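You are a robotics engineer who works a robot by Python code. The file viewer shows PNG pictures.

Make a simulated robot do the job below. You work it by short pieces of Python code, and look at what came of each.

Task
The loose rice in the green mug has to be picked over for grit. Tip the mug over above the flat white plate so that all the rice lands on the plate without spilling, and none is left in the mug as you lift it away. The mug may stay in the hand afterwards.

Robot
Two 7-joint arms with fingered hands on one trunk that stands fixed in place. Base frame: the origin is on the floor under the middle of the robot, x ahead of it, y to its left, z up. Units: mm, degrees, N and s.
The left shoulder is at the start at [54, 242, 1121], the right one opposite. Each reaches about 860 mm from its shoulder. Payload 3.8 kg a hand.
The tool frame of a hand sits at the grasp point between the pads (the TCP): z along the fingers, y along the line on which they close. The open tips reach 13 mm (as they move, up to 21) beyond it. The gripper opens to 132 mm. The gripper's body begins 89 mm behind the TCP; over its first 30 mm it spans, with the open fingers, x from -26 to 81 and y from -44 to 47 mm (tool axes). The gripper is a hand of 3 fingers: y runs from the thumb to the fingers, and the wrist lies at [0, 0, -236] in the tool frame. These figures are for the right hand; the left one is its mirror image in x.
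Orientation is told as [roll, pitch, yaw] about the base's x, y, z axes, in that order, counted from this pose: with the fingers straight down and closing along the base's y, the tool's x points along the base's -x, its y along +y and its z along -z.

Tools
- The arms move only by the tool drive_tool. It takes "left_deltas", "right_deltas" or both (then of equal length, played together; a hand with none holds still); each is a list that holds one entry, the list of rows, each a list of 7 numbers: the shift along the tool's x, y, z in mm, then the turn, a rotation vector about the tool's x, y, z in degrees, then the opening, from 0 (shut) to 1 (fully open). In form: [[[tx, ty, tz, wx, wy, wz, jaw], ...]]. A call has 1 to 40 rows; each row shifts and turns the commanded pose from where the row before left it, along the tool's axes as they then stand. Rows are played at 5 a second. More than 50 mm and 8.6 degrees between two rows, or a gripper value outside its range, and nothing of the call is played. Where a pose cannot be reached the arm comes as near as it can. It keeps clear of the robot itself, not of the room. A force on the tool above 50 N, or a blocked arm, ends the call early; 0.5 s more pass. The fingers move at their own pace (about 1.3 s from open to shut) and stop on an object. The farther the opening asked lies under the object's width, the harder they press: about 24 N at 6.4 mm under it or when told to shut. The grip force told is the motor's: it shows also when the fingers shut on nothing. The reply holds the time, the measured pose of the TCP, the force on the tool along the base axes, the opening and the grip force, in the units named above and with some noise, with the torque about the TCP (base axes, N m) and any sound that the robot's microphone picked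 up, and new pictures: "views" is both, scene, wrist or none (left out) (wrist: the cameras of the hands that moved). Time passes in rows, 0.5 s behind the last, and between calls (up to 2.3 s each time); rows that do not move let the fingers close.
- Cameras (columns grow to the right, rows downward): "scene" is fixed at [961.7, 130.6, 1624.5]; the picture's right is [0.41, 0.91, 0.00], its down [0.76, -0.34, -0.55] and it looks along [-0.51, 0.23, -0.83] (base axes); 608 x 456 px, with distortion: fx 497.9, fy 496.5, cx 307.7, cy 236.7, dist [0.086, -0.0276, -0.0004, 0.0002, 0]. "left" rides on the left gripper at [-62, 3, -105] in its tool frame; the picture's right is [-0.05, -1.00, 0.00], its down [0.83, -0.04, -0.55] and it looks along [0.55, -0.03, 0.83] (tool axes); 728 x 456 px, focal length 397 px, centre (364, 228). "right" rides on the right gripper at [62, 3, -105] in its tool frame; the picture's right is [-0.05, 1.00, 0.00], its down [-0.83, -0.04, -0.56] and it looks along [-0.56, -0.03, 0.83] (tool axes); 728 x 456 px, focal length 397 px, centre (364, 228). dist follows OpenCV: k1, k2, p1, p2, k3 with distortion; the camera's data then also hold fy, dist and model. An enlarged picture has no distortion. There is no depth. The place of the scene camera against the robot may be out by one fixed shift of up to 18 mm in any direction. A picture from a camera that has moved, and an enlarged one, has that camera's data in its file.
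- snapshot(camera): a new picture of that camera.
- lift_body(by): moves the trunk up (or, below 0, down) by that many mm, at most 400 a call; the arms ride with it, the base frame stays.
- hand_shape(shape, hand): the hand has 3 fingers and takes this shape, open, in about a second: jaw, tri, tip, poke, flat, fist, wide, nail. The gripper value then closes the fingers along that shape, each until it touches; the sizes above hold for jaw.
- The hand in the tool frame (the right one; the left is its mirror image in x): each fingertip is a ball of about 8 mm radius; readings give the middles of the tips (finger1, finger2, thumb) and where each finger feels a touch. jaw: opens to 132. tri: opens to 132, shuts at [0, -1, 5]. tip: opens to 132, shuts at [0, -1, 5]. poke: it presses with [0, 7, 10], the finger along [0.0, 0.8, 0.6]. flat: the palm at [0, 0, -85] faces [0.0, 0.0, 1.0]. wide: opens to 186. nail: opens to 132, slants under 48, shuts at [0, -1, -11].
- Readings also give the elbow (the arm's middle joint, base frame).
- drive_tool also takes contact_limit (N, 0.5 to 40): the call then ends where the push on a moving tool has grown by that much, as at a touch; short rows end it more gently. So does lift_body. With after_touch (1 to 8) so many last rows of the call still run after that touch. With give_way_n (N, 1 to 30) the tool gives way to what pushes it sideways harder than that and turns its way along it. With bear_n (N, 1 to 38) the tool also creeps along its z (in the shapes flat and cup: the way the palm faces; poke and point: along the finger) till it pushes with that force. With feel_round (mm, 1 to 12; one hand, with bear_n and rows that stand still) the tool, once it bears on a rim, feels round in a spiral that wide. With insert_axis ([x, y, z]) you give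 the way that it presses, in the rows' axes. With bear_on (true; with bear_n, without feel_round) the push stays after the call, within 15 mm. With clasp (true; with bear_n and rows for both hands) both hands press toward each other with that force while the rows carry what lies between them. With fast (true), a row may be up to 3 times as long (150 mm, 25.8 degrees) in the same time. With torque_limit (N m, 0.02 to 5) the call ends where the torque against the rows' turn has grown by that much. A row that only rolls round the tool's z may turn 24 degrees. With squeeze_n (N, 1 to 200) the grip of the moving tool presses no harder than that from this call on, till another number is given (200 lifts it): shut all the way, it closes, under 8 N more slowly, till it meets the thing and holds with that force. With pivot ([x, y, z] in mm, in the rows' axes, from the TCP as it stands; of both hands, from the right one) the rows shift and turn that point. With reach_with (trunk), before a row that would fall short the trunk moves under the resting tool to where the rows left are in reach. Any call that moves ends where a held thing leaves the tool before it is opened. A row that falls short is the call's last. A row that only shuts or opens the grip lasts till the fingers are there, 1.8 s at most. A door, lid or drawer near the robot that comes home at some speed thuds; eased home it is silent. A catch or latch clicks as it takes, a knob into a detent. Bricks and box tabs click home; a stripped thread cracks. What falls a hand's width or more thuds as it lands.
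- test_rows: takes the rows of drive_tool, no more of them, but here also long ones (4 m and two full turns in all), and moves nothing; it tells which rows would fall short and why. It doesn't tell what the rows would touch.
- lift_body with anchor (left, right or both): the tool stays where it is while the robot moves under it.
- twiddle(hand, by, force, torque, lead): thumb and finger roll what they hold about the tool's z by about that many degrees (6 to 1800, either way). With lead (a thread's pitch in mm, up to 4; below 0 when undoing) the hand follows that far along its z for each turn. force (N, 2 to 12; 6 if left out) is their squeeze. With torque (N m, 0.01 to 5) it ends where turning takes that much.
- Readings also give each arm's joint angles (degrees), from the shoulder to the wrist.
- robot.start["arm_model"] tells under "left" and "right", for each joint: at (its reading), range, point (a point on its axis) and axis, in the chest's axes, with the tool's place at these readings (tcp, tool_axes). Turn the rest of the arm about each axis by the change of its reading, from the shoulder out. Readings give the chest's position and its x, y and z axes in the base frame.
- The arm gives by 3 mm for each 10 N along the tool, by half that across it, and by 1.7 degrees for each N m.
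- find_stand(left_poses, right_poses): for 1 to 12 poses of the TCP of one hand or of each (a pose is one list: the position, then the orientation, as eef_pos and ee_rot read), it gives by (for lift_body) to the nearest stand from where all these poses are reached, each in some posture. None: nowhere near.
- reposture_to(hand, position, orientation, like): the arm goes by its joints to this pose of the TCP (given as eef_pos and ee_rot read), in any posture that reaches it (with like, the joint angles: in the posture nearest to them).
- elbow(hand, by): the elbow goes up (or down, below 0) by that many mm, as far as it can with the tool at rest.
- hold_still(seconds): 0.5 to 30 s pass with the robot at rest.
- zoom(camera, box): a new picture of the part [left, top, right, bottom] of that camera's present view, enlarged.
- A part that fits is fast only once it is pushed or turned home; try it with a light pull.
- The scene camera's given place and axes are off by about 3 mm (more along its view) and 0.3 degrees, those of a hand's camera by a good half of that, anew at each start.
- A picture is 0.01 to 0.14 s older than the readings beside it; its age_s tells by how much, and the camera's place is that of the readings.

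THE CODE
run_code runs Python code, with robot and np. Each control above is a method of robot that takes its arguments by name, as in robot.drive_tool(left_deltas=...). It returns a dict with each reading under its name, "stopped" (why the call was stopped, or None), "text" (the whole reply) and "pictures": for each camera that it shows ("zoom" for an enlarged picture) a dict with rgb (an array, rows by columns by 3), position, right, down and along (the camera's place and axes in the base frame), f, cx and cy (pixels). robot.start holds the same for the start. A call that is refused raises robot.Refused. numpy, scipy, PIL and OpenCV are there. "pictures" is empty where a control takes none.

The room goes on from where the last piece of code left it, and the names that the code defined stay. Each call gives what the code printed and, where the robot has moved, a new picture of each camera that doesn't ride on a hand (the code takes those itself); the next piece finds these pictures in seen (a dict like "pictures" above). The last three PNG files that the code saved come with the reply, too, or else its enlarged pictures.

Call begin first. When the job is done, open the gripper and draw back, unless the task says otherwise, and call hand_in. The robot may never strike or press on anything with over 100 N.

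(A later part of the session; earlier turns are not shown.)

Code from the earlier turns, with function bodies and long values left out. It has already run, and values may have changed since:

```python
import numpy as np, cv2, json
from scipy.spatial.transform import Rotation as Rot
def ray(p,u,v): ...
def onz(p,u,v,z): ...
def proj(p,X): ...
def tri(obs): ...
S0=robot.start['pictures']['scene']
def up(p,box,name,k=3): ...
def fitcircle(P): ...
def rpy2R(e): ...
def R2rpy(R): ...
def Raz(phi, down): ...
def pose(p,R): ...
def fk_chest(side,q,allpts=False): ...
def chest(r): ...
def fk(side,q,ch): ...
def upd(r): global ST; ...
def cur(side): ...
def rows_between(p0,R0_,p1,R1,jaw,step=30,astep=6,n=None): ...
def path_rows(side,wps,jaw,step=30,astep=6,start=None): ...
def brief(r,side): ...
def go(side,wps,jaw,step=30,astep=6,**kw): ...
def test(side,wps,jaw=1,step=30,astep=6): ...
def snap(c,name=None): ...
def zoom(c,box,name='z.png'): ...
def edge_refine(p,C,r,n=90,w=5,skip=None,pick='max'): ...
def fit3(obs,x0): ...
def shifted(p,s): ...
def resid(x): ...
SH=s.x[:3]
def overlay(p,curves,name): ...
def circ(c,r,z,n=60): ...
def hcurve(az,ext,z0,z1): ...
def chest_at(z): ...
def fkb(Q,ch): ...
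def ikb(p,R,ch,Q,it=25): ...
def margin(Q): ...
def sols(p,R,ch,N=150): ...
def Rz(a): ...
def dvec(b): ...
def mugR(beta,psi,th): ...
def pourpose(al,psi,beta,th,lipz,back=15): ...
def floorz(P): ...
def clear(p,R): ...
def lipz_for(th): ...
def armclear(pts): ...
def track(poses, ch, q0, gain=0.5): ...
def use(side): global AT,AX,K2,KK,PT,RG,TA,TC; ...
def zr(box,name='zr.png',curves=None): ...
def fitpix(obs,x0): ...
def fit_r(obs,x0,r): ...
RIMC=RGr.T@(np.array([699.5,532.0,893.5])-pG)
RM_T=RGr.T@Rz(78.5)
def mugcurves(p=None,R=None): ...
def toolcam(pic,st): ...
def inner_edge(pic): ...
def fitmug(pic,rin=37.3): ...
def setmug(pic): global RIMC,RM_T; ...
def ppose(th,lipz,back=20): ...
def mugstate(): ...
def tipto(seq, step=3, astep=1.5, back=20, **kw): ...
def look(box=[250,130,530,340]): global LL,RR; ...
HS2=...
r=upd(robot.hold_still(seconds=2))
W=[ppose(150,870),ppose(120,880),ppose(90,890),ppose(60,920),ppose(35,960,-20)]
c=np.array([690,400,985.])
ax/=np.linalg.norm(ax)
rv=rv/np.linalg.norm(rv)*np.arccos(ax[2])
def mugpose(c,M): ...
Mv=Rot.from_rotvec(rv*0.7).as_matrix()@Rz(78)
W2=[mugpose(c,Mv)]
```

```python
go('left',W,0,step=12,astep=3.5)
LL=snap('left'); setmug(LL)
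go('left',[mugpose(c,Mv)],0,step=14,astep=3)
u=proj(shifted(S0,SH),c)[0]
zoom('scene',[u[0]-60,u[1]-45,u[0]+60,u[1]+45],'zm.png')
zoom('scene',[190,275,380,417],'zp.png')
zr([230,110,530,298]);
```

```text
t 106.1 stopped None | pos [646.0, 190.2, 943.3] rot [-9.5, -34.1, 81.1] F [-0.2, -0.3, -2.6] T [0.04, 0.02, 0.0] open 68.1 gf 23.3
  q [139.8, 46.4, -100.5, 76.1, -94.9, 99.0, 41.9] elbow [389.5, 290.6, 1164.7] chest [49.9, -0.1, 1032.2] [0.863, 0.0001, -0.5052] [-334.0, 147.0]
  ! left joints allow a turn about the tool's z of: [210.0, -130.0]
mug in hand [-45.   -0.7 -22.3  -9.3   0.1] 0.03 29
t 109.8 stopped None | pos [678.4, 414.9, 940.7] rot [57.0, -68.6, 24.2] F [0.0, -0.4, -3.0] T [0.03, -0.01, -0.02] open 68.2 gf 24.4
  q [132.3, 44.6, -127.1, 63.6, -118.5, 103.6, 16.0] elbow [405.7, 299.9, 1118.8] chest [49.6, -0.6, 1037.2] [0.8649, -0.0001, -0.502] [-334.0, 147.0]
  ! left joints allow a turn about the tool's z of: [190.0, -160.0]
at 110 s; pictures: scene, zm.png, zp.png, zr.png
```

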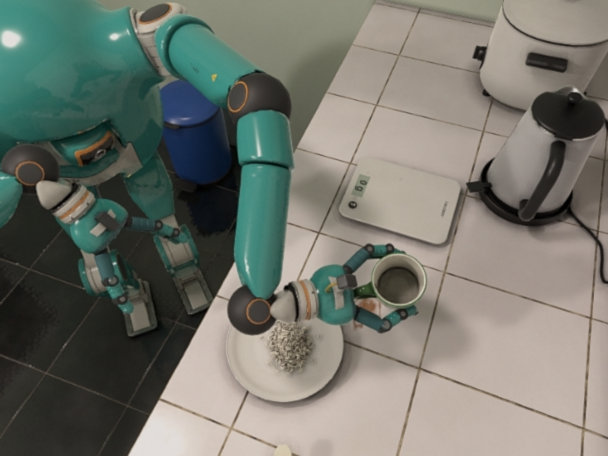

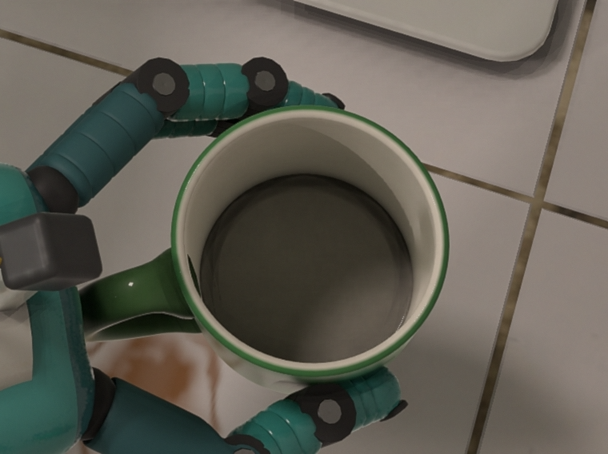

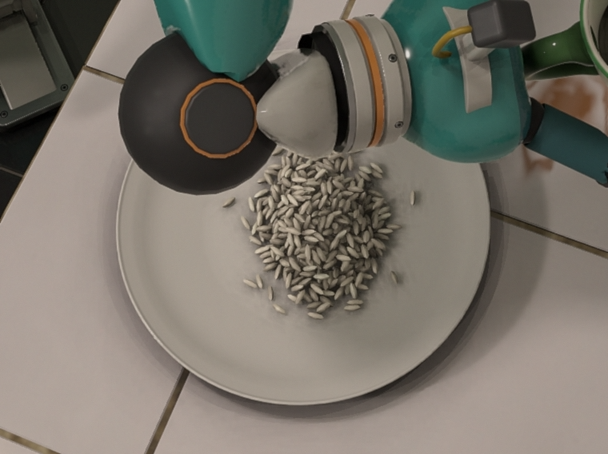

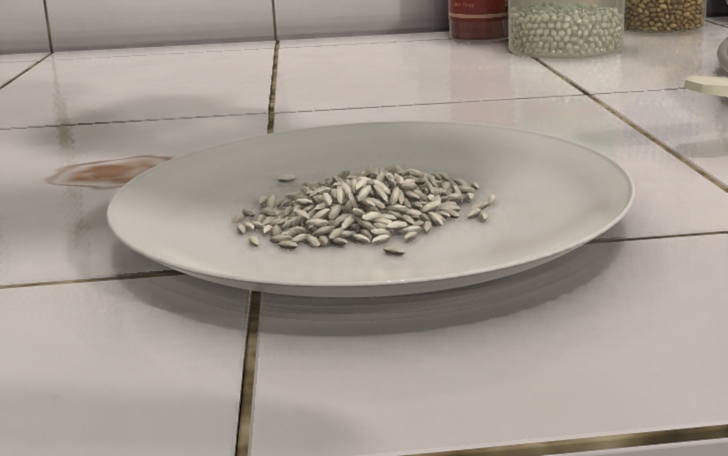

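```python
LL=snap('left'); setmug(LL)
W=[mugpose(np.array([700,533,950.]),Rz(78.5)),mugpose(np.array([700,533,910.]),Rz(78.5))]
test('left',W+[mugpose(np.array([700,533,885.]),Rz(78.5))],0)
go('left',W,0,step=10,astep=3)
LL=snap('left'); setmug(LL); print(mugstate())
go('left',[mugpose(np.array([700,533,904.]),Rz(78.5))],0,step=3,astep=1)
r=go('left',[mugpose(np.array([700,533,886.]),Rz(78.5))],0,step=1.2,contact_limit=3)
r=upd(robot.hold_still(seconds=1)); print(r['left_mean force'])
LL=snap('left'); setmug(LL); print(mugstate())
zr([420,210,600,323]);
```

```text
mug in hand [-43.7  -0.5 -23.8 -11.3  -0.3] 0.03 30
8 every row is in reach
left fingertips at the last pose, as now bent (base frame): [[662.0, 553.0, 847.0], [658.0, 544.0, 826.0], [743.0, 529.0, 837.0]]
t 113.7 stopped None | pos [700.9, 535.2, 863.7] rot [0.6, -64.1, 77.0] F [0.1, -0.3, -3.4] T [0.04, 0.02, -0.02] open 68.1 gf 24.2
  q [123.4, 57.4, -121.8, 58.1, -120.7, 80.8, 25.3] elbow [384.3, 371.8, 1086.4] chest [49.5, -0.5, 1037.2] [0.8649, -0.0001, -0.5019] [-334.0, 147.0]
  ! left joints allow a turn about the tool's z of: [200.0, -150.0]
mug in hand [-42.8  -0.2 -25.2 -13.5  -0.5] 0.05 29
tilt 2.2 az -102 lip [692.3 493.2 909.1]
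t 114.7 stopped None | pos [699.9, 533.9, 855.3] rot [0.4, -62.2, 77.1] F [0.2, 0.7, -3.3] T [0.01, 0.04, -0.02] open 68.1 gf 24.0
  q [123.2, 57.7, -121.2, 57.9, -119.4, 79.9, 24.8] elbow [383.8, 376.2, 1082.8] chest [49.8, 0.5, 1036.1] [0.8642, -0.0001, -0.5031] [-334.0, 147.0]
  ! left joints allow a turn about the tool's z of: [200.0, -150.0]
t 117.4 stopped stopped in row 11 (left hand): the force on the tool changed by as much as was asked; the commanded pose now lies on the row's line, as far along as the tool got | pos [700.0, 535.9, 847.2] rot [-0.1, -61.9, 77.6] F [0.0, 0.5, 0.1] T [0.05, -0.06, -0.01] open 67.9 gf 23.8
  q [122.1, 57.4, -121.0, 57.2, -119.4, 79.1, 25.3] elbow [384.7, 374.8, 1079.8] chest [50.0, -0.2, 1035.6] [0.8649, 0.0, -0.5019] [-336.0, 145.0]
  ! left joints allow a turn about the tool's z of: [200.0, -150.0]
  ! stopped in row 11 (left hand): the force on the tool changed by as much as was asked; the commanded pose now lies on the row's line, as far along as the tool got
[-0.11, 0.06, 0.08]
mug in hand [-42.6  -0.  -25.5 -13.8  -0.5] 0.04 29
tilt 0.5 az -146 lip [666.7 511.7 894. ]
at 118 s; pictures: scene, left.png, zr.png
```

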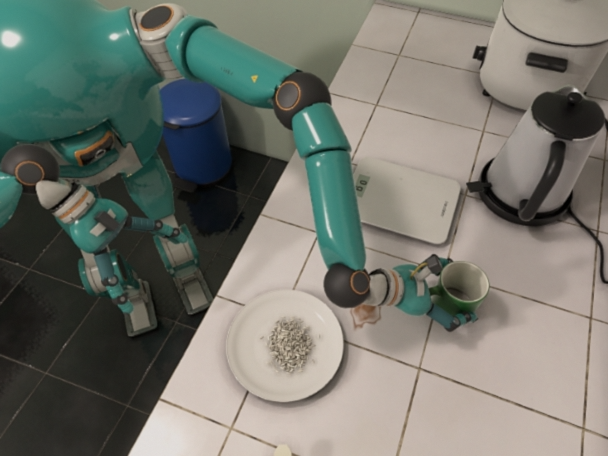

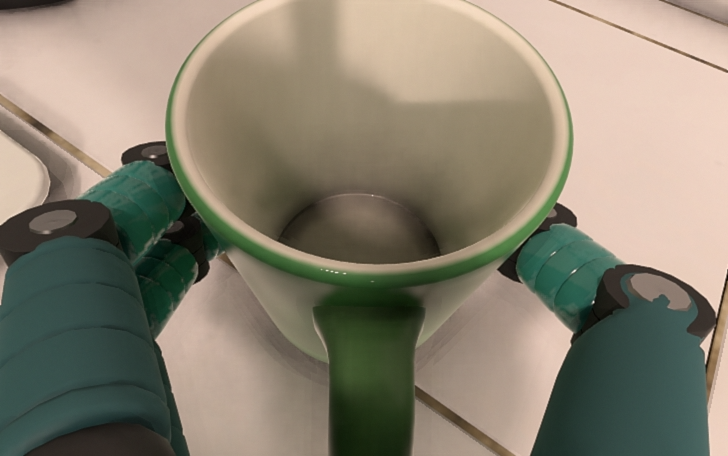

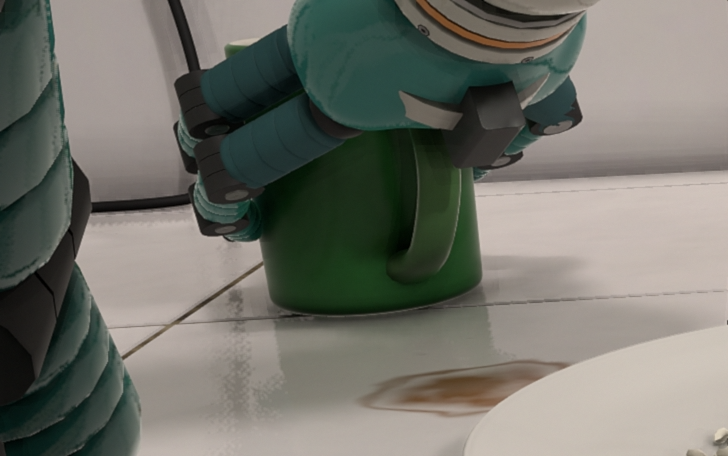

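```python
r=upd(robot.drive_tool(left_deltas=[[[0,0,0,0,0,0,j] for j in (0.5,0.56,0.62,0.7,0.85,1,1)]])); brief(r,'left')
p,R=cur('left')
W=[(p-110*R[:,2],R),(np.array([660,410,1030.]),Raz(70,35))]
test('left',W,1)
go('left',W[:1],1,step=12,contact_limit=5)
go('left',W[1:],1,step=20,astep=4)
snap('left')
zoom('scene',[150,250,420,452],'zp.png'); zoom('scene',[380,230,540,350],'zm.png');
```

```text
t 122.0 stopped None | pos [700.0, 535.9, 847.1] rot [0.0, -61.8, 77.5] F [0.2, -0.8, -1.1] T [0.0, 0.01, 0.01] open 131.9 gf 0.0
  q [122.1, 57.4, -120.9, 57.2, -119.3, 79.1, 25.2] elbow [383.1, 375.6, 1080.4] chest [50.1, -0.2, 1035.6] [0.8649, 0.0, -0.5019] [-336.0, 145.0]
  ! left joints allow a turn about the tool's z of: [200.0, -150.0]
9 every row is in reach
left fingertips at the last pose, as now bent (base frame): [[594.0, 444.0, 1037.0], [590.0, 432.0, 1016.0], [732.0, 387.0, 1027.0]]
t 126.7 stopped None | pos [678.5, 440.9, 898.7] rot [-0.1, -61.8, 77.5] F [-0.5, -0.1, 0.0] T [0.04, -0.01, -0.01] open 131.9 gf 0.0
  q [130.9, 56.2, -118.6, 71.3, -117.3, 93.5, 30.7] elbow [383.9, 360.2, 1123.2] chest [50.0, -0.3, 1035.6] [0.8649, 0.0001, -0.5019] [-336.0, 145.0]
  ! left joints allow a turn about the tool's z of: [200.0, -150.0]
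t 128.6 stopped None | pos [661.8, 410.1, 1029.4] rot [0.0, -55.0, 70.4] F [-0.3, 0.2, -0.1] T [0.03, 0.0, -0.02] open 131.9 gf 0.0
  q [147.3, 64.0, -114.7, 79.4, -111.5, 98.4, 16.8] elbow [341.6, 381.2, 1194.8] chest [48.1, 0.0, 1034.8] [0.864, 0.0, -0.5035] [-336.0, 145.0]
  ! left joints allow a turn about the tool's z of: [190.0, -160.0]
at 129 s; pictures: scene, left.png, zp.png, zm.png
```

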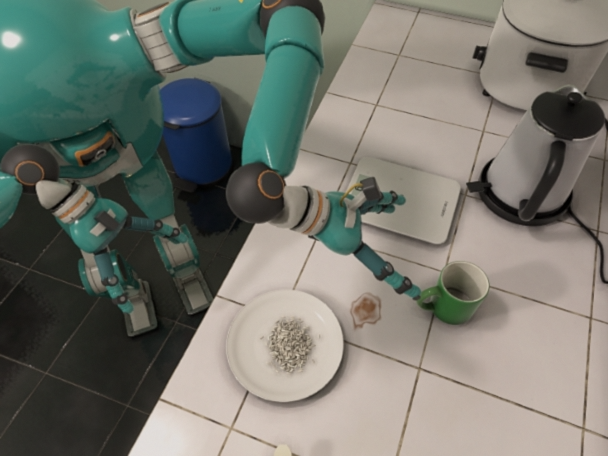

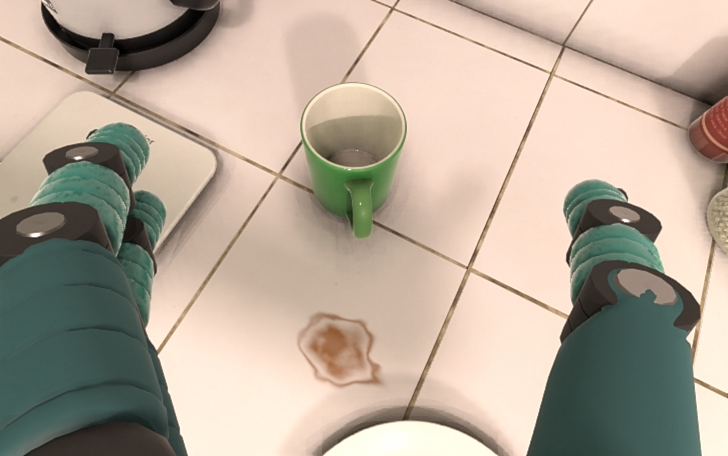

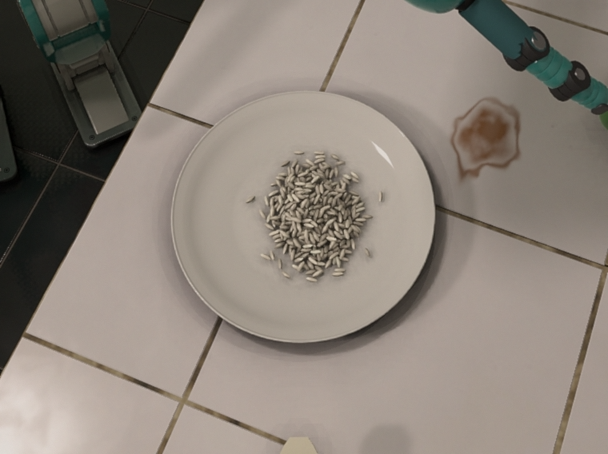

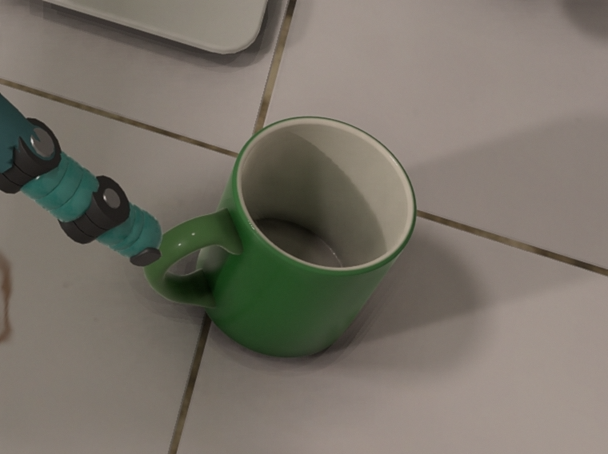

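Request:
hand_in()

```text
Handed in.
```

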